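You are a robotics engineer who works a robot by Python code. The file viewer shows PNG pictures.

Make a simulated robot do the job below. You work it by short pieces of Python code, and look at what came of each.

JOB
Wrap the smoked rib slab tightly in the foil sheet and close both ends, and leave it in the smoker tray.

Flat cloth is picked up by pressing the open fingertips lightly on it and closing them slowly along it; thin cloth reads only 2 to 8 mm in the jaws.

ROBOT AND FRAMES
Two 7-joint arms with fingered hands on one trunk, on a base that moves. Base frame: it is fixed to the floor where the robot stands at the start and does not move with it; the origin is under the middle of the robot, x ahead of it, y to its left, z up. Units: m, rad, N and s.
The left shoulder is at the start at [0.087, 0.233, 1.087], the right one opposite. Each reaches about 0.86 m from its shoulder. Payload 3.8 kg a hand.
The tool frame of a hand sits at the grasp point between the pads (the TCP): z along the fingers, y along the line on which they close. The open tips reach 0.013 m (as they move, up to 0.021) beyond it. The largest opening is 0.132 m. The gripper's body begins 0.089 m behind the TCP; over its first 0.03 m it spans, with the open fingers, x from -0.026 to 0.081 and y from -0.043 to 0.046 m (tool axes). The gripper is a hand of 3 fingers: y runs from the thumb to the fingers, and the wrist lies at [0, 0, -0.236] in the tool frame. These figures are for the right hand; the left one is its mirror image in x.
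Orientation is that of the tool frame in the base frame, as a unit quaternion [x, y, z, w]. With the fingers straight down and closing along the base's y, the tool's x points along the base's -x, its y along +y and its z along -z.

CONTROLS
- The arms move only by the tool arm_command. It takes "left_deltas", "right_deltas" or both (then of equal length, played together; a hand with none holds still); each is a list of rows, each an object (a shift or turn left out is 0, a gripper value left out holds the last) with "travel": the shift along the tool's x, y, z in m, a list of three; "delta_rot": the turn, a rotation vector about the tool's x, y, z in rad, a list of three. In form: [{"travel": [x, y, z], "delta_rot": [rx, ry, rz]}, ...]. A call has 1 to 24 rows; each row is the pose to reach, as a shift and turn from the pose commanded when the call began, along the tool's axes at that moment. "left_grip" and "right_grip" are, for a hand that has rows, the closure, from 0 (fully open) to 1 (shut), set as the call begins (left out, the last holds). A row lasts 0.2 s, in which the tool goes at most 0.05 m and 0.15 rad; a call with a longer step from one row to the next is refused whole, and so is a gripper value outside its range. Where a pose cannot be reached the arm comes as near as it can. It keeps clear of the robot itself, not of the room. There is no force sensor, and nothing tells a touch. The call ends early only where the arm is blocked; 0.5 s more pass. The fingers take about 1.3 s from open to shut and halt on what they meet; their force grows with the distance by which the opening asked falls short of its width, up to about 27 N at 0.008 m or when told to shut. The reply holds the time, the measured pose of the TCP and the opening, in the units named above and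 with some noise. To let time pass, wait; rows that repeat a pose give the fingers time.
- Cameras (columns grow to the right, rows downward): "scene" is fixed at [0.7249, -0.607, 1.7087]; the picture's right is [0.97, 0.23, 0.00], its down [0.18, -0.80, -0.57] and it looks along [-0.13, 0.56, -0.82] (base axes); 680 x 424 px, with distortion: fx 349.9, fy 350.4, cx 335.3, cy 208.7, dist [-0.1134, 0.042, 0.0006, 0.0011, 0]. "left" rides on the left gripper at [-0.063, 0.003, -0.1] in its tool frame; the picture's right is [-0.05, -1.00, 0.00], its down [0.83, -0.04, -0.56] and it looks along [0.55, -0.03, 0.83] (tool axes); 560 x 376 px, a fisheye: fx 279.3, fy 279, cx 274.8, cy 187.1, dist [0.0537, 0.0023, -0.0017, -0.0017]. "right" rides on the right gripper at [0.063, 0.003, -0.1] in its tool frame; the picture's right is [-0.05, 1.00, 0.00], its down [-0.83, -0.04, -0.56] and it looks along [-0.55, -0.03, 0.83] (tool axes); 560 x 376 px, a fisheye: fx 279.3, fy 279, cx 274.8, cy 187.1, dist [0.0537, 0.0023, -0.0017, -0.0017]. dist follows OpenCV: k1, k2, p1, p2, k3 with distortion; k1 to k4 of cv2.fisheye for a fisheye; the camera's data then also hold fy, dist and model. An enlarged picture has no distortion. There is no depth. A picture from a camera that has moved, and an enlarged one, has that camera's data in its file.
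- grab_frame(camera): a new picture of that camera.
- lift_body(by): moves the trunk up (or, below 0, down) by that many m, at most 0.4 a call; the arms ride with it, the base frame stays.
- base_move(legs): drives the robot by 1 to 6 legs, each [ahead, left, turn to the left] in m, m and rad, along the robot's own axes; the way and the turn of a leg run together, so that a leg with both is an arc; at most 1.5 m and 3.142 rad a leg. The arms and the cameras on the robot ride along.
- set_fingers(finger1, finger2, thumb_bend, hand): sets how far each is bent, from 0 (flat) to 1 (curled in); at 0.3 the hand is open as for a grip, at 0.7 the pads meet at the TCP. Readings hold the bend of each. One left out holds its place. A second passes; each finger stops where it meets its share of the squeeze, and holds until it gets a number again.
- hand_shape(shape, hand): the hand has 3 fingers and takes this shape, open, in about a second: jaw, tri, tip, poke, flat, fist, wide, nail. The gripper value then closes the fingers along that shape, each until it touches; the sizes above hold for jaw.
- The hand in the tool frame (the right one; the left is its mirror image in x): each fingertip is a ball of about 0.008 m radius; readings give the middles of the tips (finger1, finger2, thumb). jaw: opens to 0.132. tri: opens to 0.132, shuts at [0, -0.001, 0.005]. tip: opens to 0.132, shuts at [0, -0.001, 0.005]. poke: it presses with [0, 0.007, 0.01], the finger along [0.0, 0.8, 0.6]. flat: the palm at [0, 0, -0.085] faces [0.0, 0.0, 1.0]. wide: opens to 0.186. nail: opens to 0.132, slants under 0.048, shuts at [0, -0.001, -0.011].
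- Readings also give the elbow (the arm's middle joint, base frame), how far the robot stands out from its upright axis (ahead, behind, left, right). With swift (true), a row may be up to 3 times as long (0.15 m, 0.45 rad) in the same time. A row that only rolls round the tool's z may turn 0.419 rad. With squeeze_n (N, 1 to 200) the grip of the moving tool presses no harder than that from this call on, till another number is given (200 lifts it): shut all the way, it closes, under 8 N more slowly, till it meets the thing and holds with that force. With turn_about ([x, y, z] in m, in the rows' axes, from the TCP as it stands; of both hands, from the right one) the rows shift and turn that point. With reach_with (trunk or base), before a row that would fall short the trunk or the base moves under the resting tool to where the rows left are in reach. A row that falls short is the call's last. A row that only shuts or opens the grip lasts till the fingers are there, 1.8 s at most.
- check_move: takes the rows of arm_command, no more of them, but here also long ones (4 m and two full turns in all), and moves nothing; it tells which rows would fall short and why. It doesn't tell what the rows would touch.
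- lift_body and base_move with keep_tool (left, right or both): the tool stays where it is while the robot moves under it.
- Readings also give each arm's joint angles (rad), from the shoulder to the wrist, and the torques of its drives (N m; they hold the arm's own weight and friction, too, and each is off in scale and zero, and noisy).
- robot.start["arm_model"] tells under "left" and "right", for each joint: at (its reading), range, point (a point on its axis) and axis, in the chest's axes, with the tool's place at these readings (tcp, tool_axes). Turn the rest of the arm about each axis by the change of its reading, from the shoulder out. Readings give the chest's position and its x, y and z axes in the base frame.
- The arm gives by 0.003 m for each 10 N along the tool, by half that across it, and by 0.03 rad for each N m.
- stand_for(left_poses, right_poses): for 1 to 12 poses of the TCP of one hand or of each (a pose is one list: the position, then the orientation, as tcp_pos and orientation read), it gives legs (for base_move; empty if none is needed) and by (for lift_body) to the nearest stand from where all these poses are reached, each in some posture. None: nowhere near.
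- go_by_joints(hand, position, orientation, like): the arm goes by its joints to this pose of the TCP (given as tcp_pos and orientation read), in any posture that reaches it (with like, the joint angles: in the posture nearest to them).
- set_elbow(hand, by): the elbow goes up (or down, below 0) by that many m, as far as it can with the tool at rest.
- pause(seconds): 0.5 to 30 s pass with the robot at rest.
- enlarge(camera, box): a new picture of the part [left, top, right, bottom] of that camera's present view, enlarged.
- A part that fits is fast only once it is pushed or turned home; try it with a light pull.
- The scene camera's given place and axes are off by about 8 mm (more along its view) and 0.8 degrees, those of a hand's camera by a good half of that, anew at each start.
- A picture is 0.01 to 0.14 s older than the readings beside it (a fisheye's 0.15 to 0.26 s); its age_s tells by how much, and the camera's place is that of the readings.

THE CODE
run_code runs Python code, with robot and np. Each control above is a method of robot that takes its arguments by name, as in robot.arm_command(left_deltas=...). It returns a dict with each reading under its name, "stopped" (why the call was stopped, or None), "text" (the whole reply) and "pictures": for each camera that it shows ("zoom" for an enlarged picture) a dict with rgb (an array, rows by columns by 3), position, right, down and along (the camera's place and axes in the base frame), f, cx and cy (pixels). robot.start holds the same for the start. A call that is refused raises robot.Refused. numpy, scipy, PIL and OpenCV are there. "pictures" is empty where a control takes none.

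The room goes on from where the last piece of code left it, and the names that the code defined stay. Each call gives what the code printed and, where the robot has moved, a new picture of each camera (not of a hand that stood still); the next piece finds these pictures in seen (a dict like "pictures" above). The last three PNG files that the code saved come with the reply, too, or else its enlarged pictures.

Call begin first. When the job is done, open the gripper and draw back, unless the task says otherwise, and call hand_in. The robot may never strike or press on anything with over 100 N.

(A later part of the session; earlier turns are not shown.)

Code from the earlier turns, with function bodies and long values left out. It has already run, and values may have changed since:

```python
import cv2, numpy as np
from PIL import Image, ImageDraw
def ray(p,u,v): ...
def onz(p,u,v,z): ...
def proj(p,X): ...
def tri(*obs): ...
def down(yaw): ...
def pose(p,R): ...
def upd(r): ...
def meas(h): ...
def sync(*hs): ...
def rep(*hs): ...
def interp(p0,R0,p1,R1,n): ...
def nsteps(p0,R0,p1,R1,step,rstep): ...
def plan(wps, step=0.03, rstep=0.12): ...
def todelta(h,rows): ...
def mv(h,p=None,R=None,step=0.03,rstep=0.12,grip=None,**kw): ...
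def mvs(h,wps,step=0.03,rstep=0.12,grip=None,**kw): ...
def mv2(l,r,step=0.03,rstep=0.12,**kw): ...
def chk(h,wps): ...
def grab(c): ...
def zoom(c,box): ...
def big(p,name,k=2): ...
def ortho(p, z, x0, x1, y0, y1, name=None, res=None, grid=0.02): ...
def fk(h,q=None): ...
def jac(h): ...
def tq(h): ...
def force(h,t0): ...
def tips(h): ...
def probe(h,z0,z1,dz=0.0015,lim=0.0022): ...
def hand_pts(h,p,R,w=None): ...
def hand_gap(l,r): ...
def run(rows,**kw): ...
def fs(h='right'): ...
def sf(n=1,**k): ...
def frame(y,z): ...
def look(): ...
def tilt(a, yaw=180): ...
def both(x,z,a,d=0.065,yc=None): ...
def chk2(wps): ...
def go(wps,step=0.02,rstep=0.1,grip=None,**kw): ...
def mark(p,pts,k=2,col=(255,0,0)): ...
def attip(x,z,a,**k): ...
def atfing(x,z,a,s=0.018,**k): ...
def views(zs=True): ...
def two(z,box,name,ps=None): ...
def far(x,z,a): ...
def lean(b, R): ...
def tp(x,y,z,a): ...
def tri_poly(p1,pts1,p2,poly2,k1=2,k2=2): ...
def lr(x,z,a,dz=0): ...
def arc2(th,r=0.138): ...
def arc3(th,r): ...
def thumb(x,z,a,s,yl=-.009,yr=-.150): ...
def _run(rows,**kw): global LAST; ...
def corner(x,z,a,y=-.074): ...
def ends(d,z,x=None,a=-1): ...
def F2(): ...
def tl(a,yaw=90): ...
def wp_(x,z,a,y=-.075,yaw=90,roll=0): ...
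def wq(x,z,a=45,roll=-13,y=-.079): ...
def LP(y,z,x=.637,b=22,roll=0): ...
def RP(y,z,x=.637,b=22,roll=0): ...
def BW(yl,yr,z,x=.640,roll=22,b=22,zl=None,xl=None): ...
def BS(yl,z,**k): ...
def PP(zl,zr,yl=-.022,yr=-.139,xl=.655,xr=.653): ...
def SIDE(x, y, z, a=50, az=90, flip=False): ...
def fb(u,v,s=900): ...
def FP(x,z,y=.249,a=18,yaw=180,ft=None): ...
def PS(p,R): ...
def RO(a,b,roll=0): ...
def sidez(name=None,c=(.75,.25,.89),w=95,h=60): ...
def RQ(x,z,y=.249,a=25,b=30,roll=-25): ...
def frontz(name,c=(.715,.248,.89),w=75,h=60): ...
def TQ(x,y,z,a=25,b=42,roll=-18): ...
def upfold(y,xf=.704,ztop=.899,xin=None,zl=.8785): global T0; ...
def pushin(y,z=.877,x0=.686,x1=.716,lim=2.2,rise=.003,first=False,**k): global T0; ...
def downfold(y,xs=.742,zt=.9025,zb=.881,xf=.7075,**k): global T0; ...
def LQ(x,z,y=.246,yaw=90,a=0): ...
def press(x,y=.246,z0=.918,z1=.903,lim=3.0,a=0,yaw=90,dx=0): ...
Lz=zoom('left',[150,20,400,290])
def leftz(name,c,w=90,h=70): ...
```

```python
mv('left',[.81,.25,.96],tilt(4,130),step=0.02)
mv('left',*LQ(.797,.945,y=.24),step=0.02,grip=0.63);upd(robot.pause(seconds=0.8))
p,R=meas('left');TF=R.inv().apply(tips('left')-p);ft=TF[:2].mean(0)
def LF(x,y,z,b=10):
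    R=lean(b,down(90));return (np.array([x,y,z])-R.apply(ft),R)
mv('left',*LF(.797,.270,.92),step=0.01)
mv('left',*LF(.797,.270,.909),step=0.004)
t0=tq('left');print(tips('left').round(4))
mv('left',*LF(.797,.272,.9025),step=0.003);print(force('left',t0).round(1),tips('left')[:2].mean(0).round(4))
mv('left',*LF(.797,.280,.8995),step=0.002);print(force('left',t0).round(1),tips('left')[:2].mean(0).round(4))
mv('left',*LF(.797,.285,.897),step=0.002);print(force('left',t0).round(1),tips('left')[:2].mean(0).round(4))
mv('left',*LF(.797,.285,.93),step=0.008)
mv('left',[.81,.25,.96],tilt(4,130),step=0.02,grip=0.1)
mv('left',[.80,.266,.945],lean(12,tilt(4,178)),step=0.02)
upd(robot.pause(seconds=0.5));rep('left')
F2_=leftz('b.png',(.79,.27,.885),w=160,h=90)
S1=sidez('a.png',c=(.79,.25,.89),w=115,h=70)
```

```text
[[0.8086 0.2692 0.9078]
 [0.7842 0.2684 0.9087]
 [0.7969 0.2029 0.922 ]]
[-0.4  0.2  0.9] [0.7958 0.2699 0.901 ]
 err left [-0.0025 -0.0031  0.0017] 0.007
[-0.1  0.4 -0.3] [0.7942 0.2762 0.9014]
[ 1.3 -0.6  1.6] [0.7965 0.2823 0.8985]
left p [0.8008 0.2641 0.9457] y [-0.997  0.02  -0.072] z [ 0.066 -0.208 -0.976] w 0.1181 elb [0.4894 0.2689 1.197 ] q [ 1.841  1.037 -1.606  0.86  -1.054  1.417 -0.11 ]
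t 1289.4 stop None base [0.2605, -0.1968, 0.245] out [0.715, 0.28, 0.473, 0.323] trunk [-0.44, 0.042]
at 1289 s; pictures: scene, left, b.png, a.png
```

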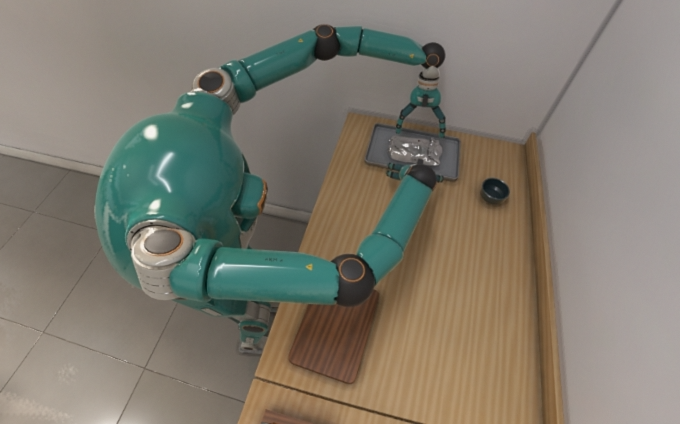

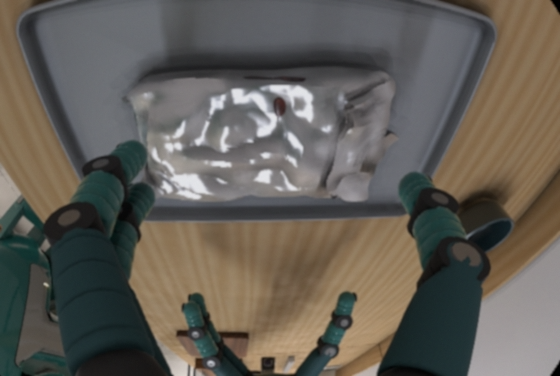

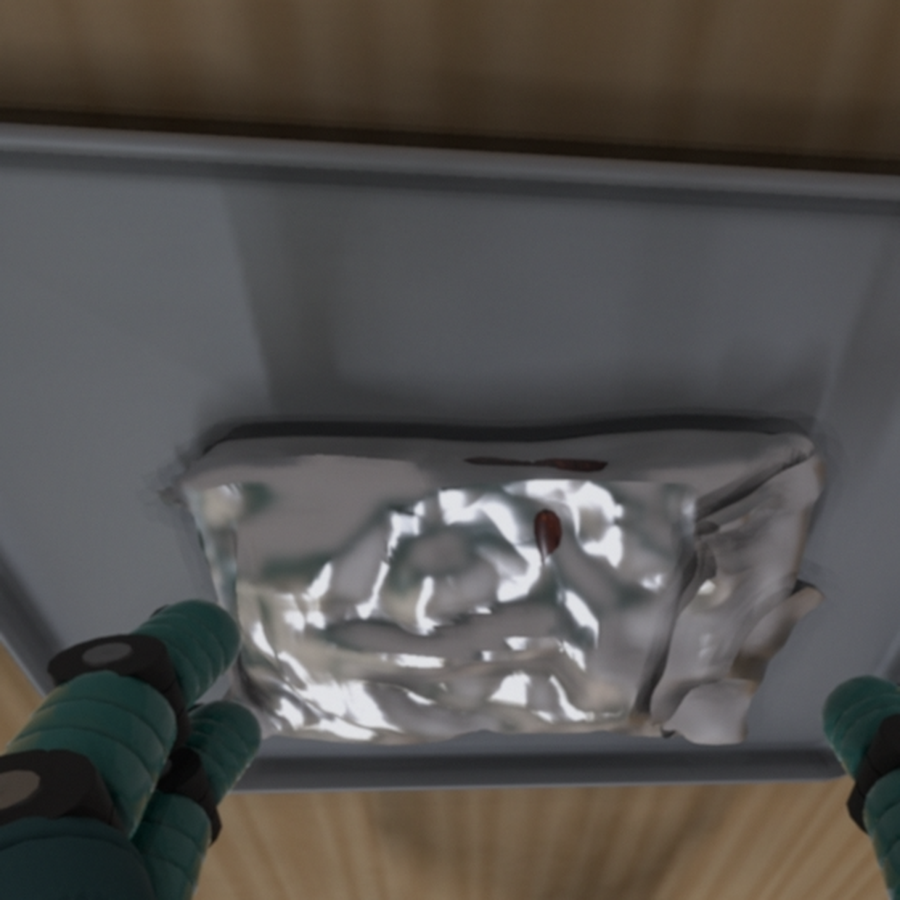

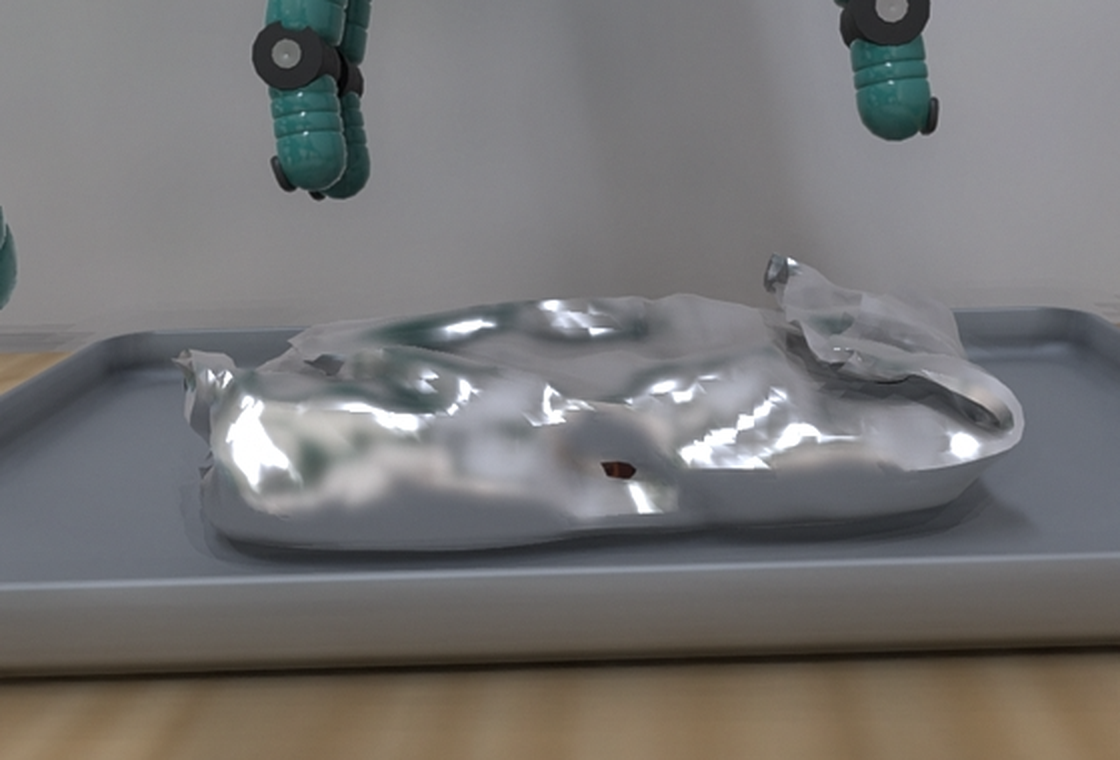

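```python
mv('left',[.79,.235,1.0],tilt(8,160),step=0.02,grip=0.0)
mv('left',[.79,.22,1.06],tilt(15,130),step=0.02)
rep('left')
wps=[SIDE(.74,.10,.96,45,80),SIDE(.67,.15,.95,45,62),SIDE(.655,.185,.925,45,48)]
r=chk('right',wps)
if 'every row' in r['text']:
    mvs('right',wps,step=0.02)
else:
    mvs('right',wps[:2],step=0.02)
upd(robot.pause(seconds=10));rep('right')
B5=frontz('a.png',c=(.735,.247,.885),w=70,h=55)
z=zoom('scene',[350,105,470,195]); big(z,'s.png',1)
```

```text
left p [0.7894 0.2191 1.0624] y [-0.619  0.768 -0.166] z [ 0.261  0.002 -0.965] w 0.1319 elb [0.4374 0.2888 1.2712] q [ 2.065  1.229 -1.576  1.384 -1.316  1.356 -0.536]
t 1292.0 stop None base [0.2605, -0.1968, 0.245] out [0.68, 0.28, 0.509, 0.323] trunk [-0.44, 0.042]
every row is in reach
right fingertips at the last pose, as now bent (base frame): [[0.595, 0.23, 0.914], [0.606, 0.243, 0.931], [0.711, 0.136, 0.923]]
right p [0.6527 0.1855 0.9268] y [-0.746  0.666  0.003] z [ 0.469  0.53  -0.706] w 0.1314 elb [ 0.6385 -0.2209  1.141 ] q [ 1.901  0.082 -1.435  1.44   0.768 -1.168 -0.19 ]
t 1304.9 stop None base [0.2605, -0.1968, 0.245] out [0.661, 0.28, 0.508, 0.316] trunk [-0.44, 0.042]
at 1305 s; pictures: scene, right, left, a.png, s.png
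```

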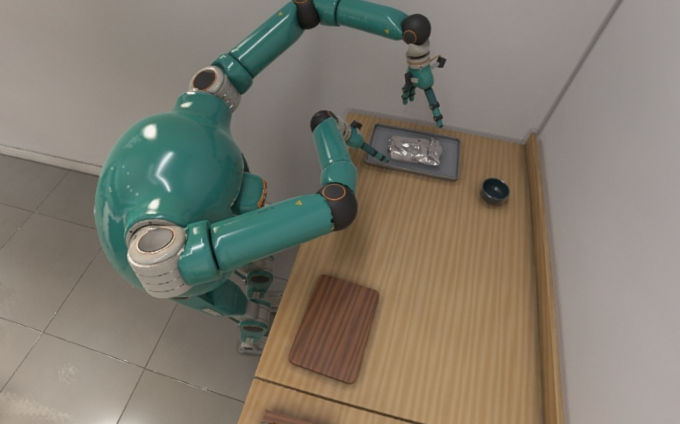

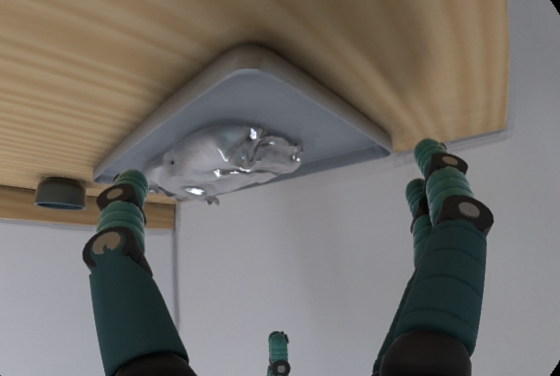

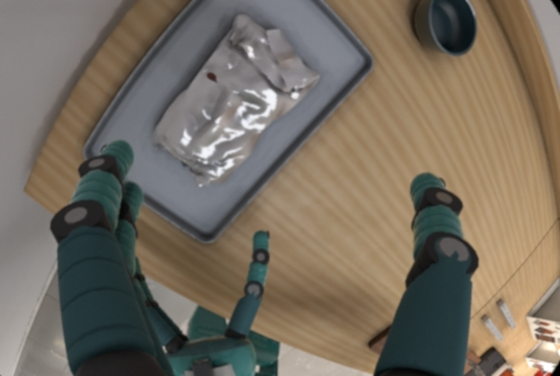

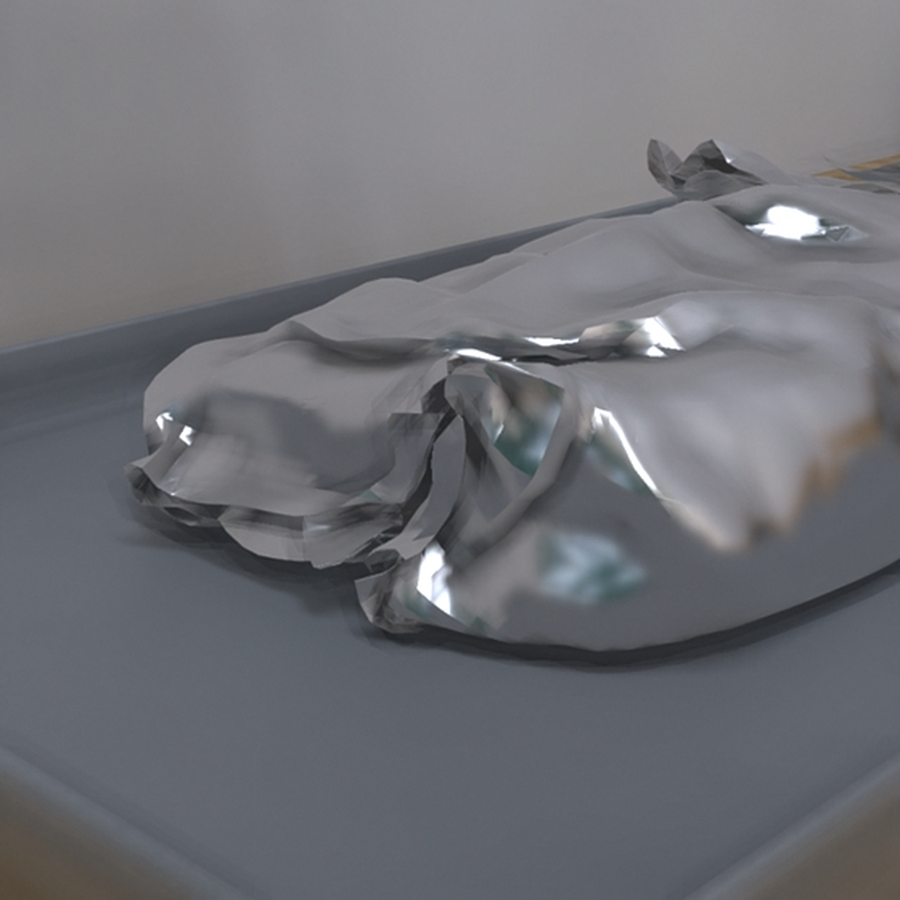

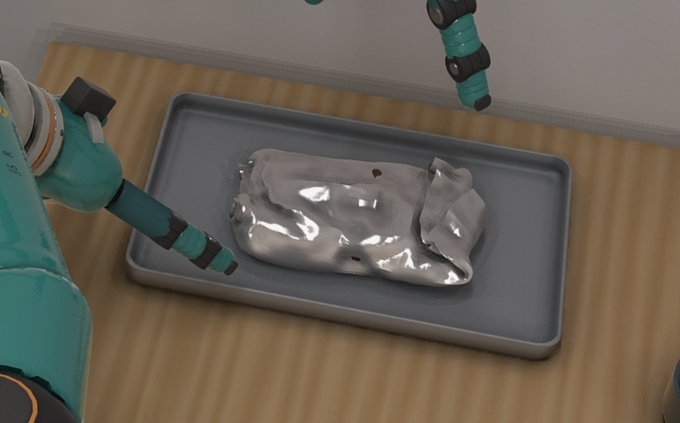

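```python
mvs('right',[SIDE(.65,.15,.97,45,55),SIDE(.62,-.03,1.06,35,50),SIDE(.60,-.18,1.09,30,40)],step=0.03,grip=0.0)
mv('left',[.78,.19,1.09],tilt(15,115),step=0.02,grip=0.0)
upd(robot.base_move(legs=[[-0.22,-0.04,0]]));sync('left','right')
upd(robot.pause(seconds=3));rep('left','right')
z=zoom('scene',[350,105,470,195]); big(z,'s.png',1)
a0=robot.start['pictures']['scene']['rgb'];a1=grab('scene')['rgb']
Image.fromarray(np.hstack([a0[80:424,220:580],a1[80:424,220:580]])).resize((1440,688),Image.LANCZOS).save('a.png')
```

```text
left p [0.5783 0.0972 1.0913] y [-0.409  0.906 -0.111] z [ 0.26  -0.001 -0.966] w 0.1319 elb [0.2379 0.1949 1.2845] q [ 2.152  1.23  -1.567  1.449 -1.297  1.414 -0.714]
right p [ 0.3988 -0.2719  1.0911] y [-0.644  0.765  0.001] z [ 0.38   0.322 -0.867] w 0.1314 elb [ 0.4998 -0.5373  1.1646] q [ 1.712  0.773 -0.552  2.51   1.571 -2.007 -0.049]
t 1315.2 stop None base [0.061, -0.2925, 0.248] out [0.649, 0.28, 0.504, 0.42] trunk [-0.439, 0.042]
at 1315 s; pictures: scene, right, left, s.png, a.png
```

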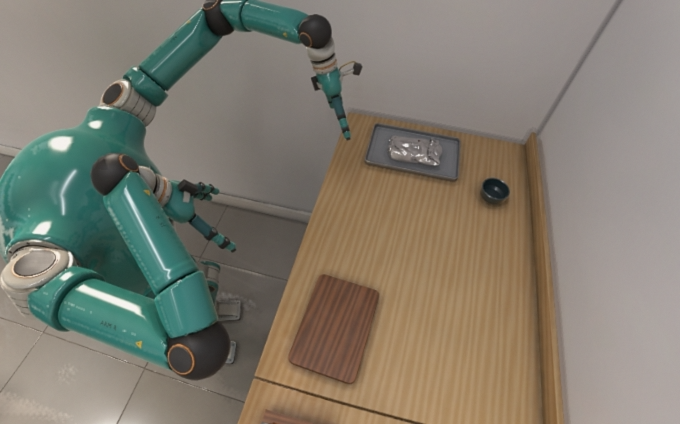

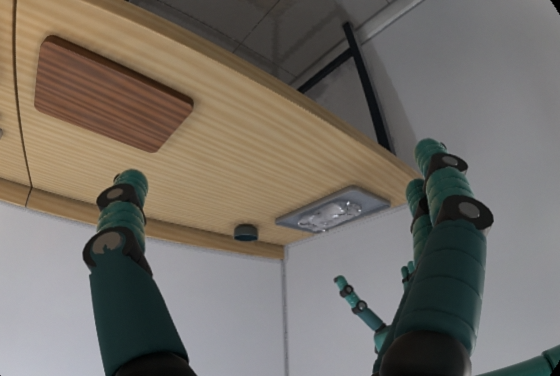

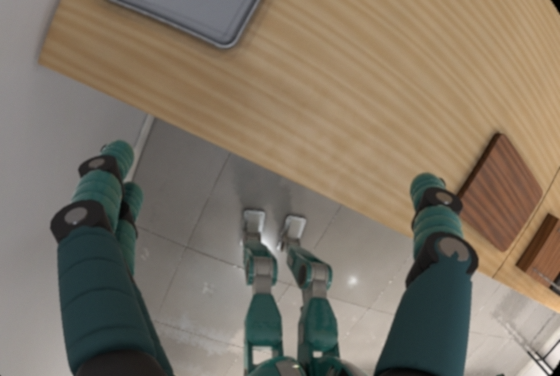

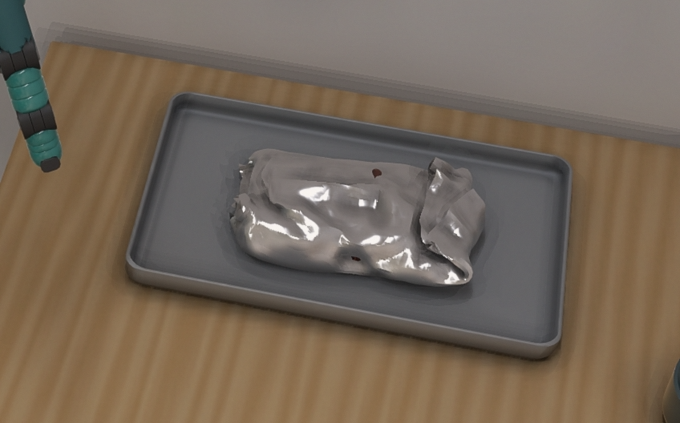

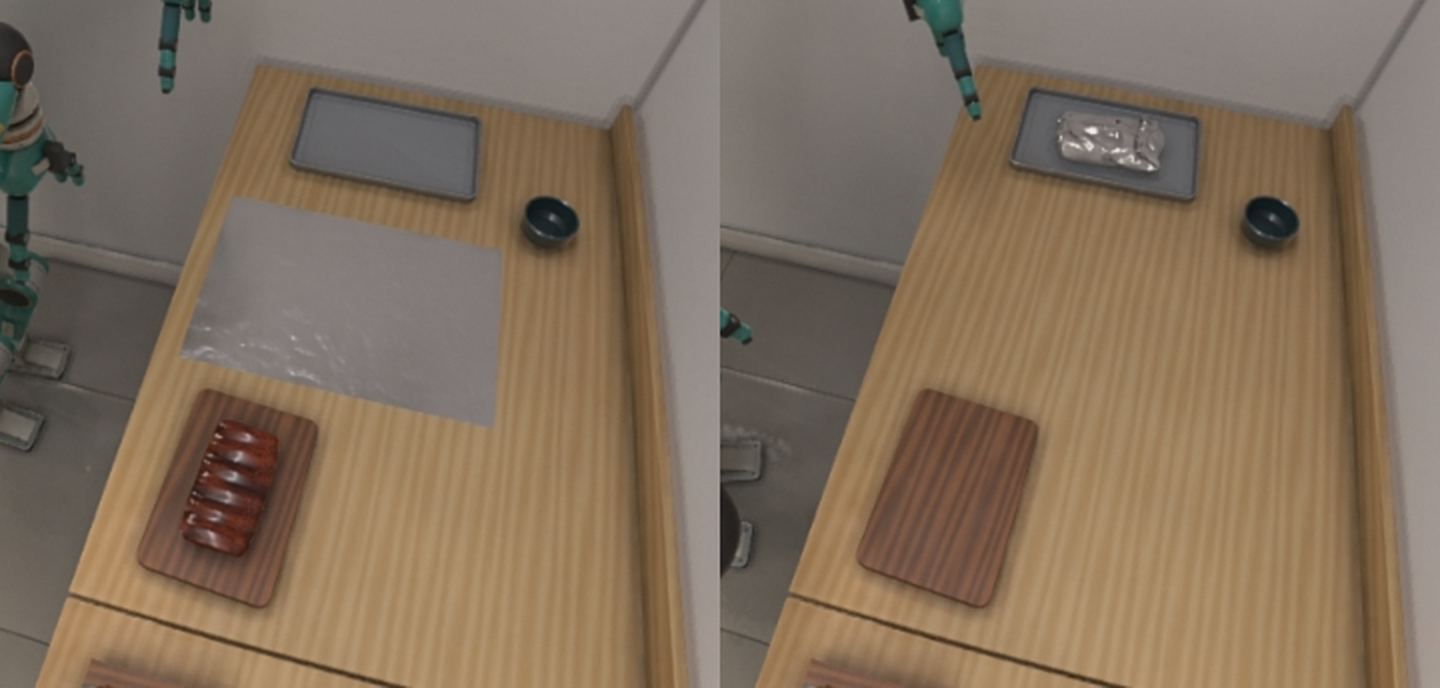

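Request:
hand_in()

```text
Handed in.
```

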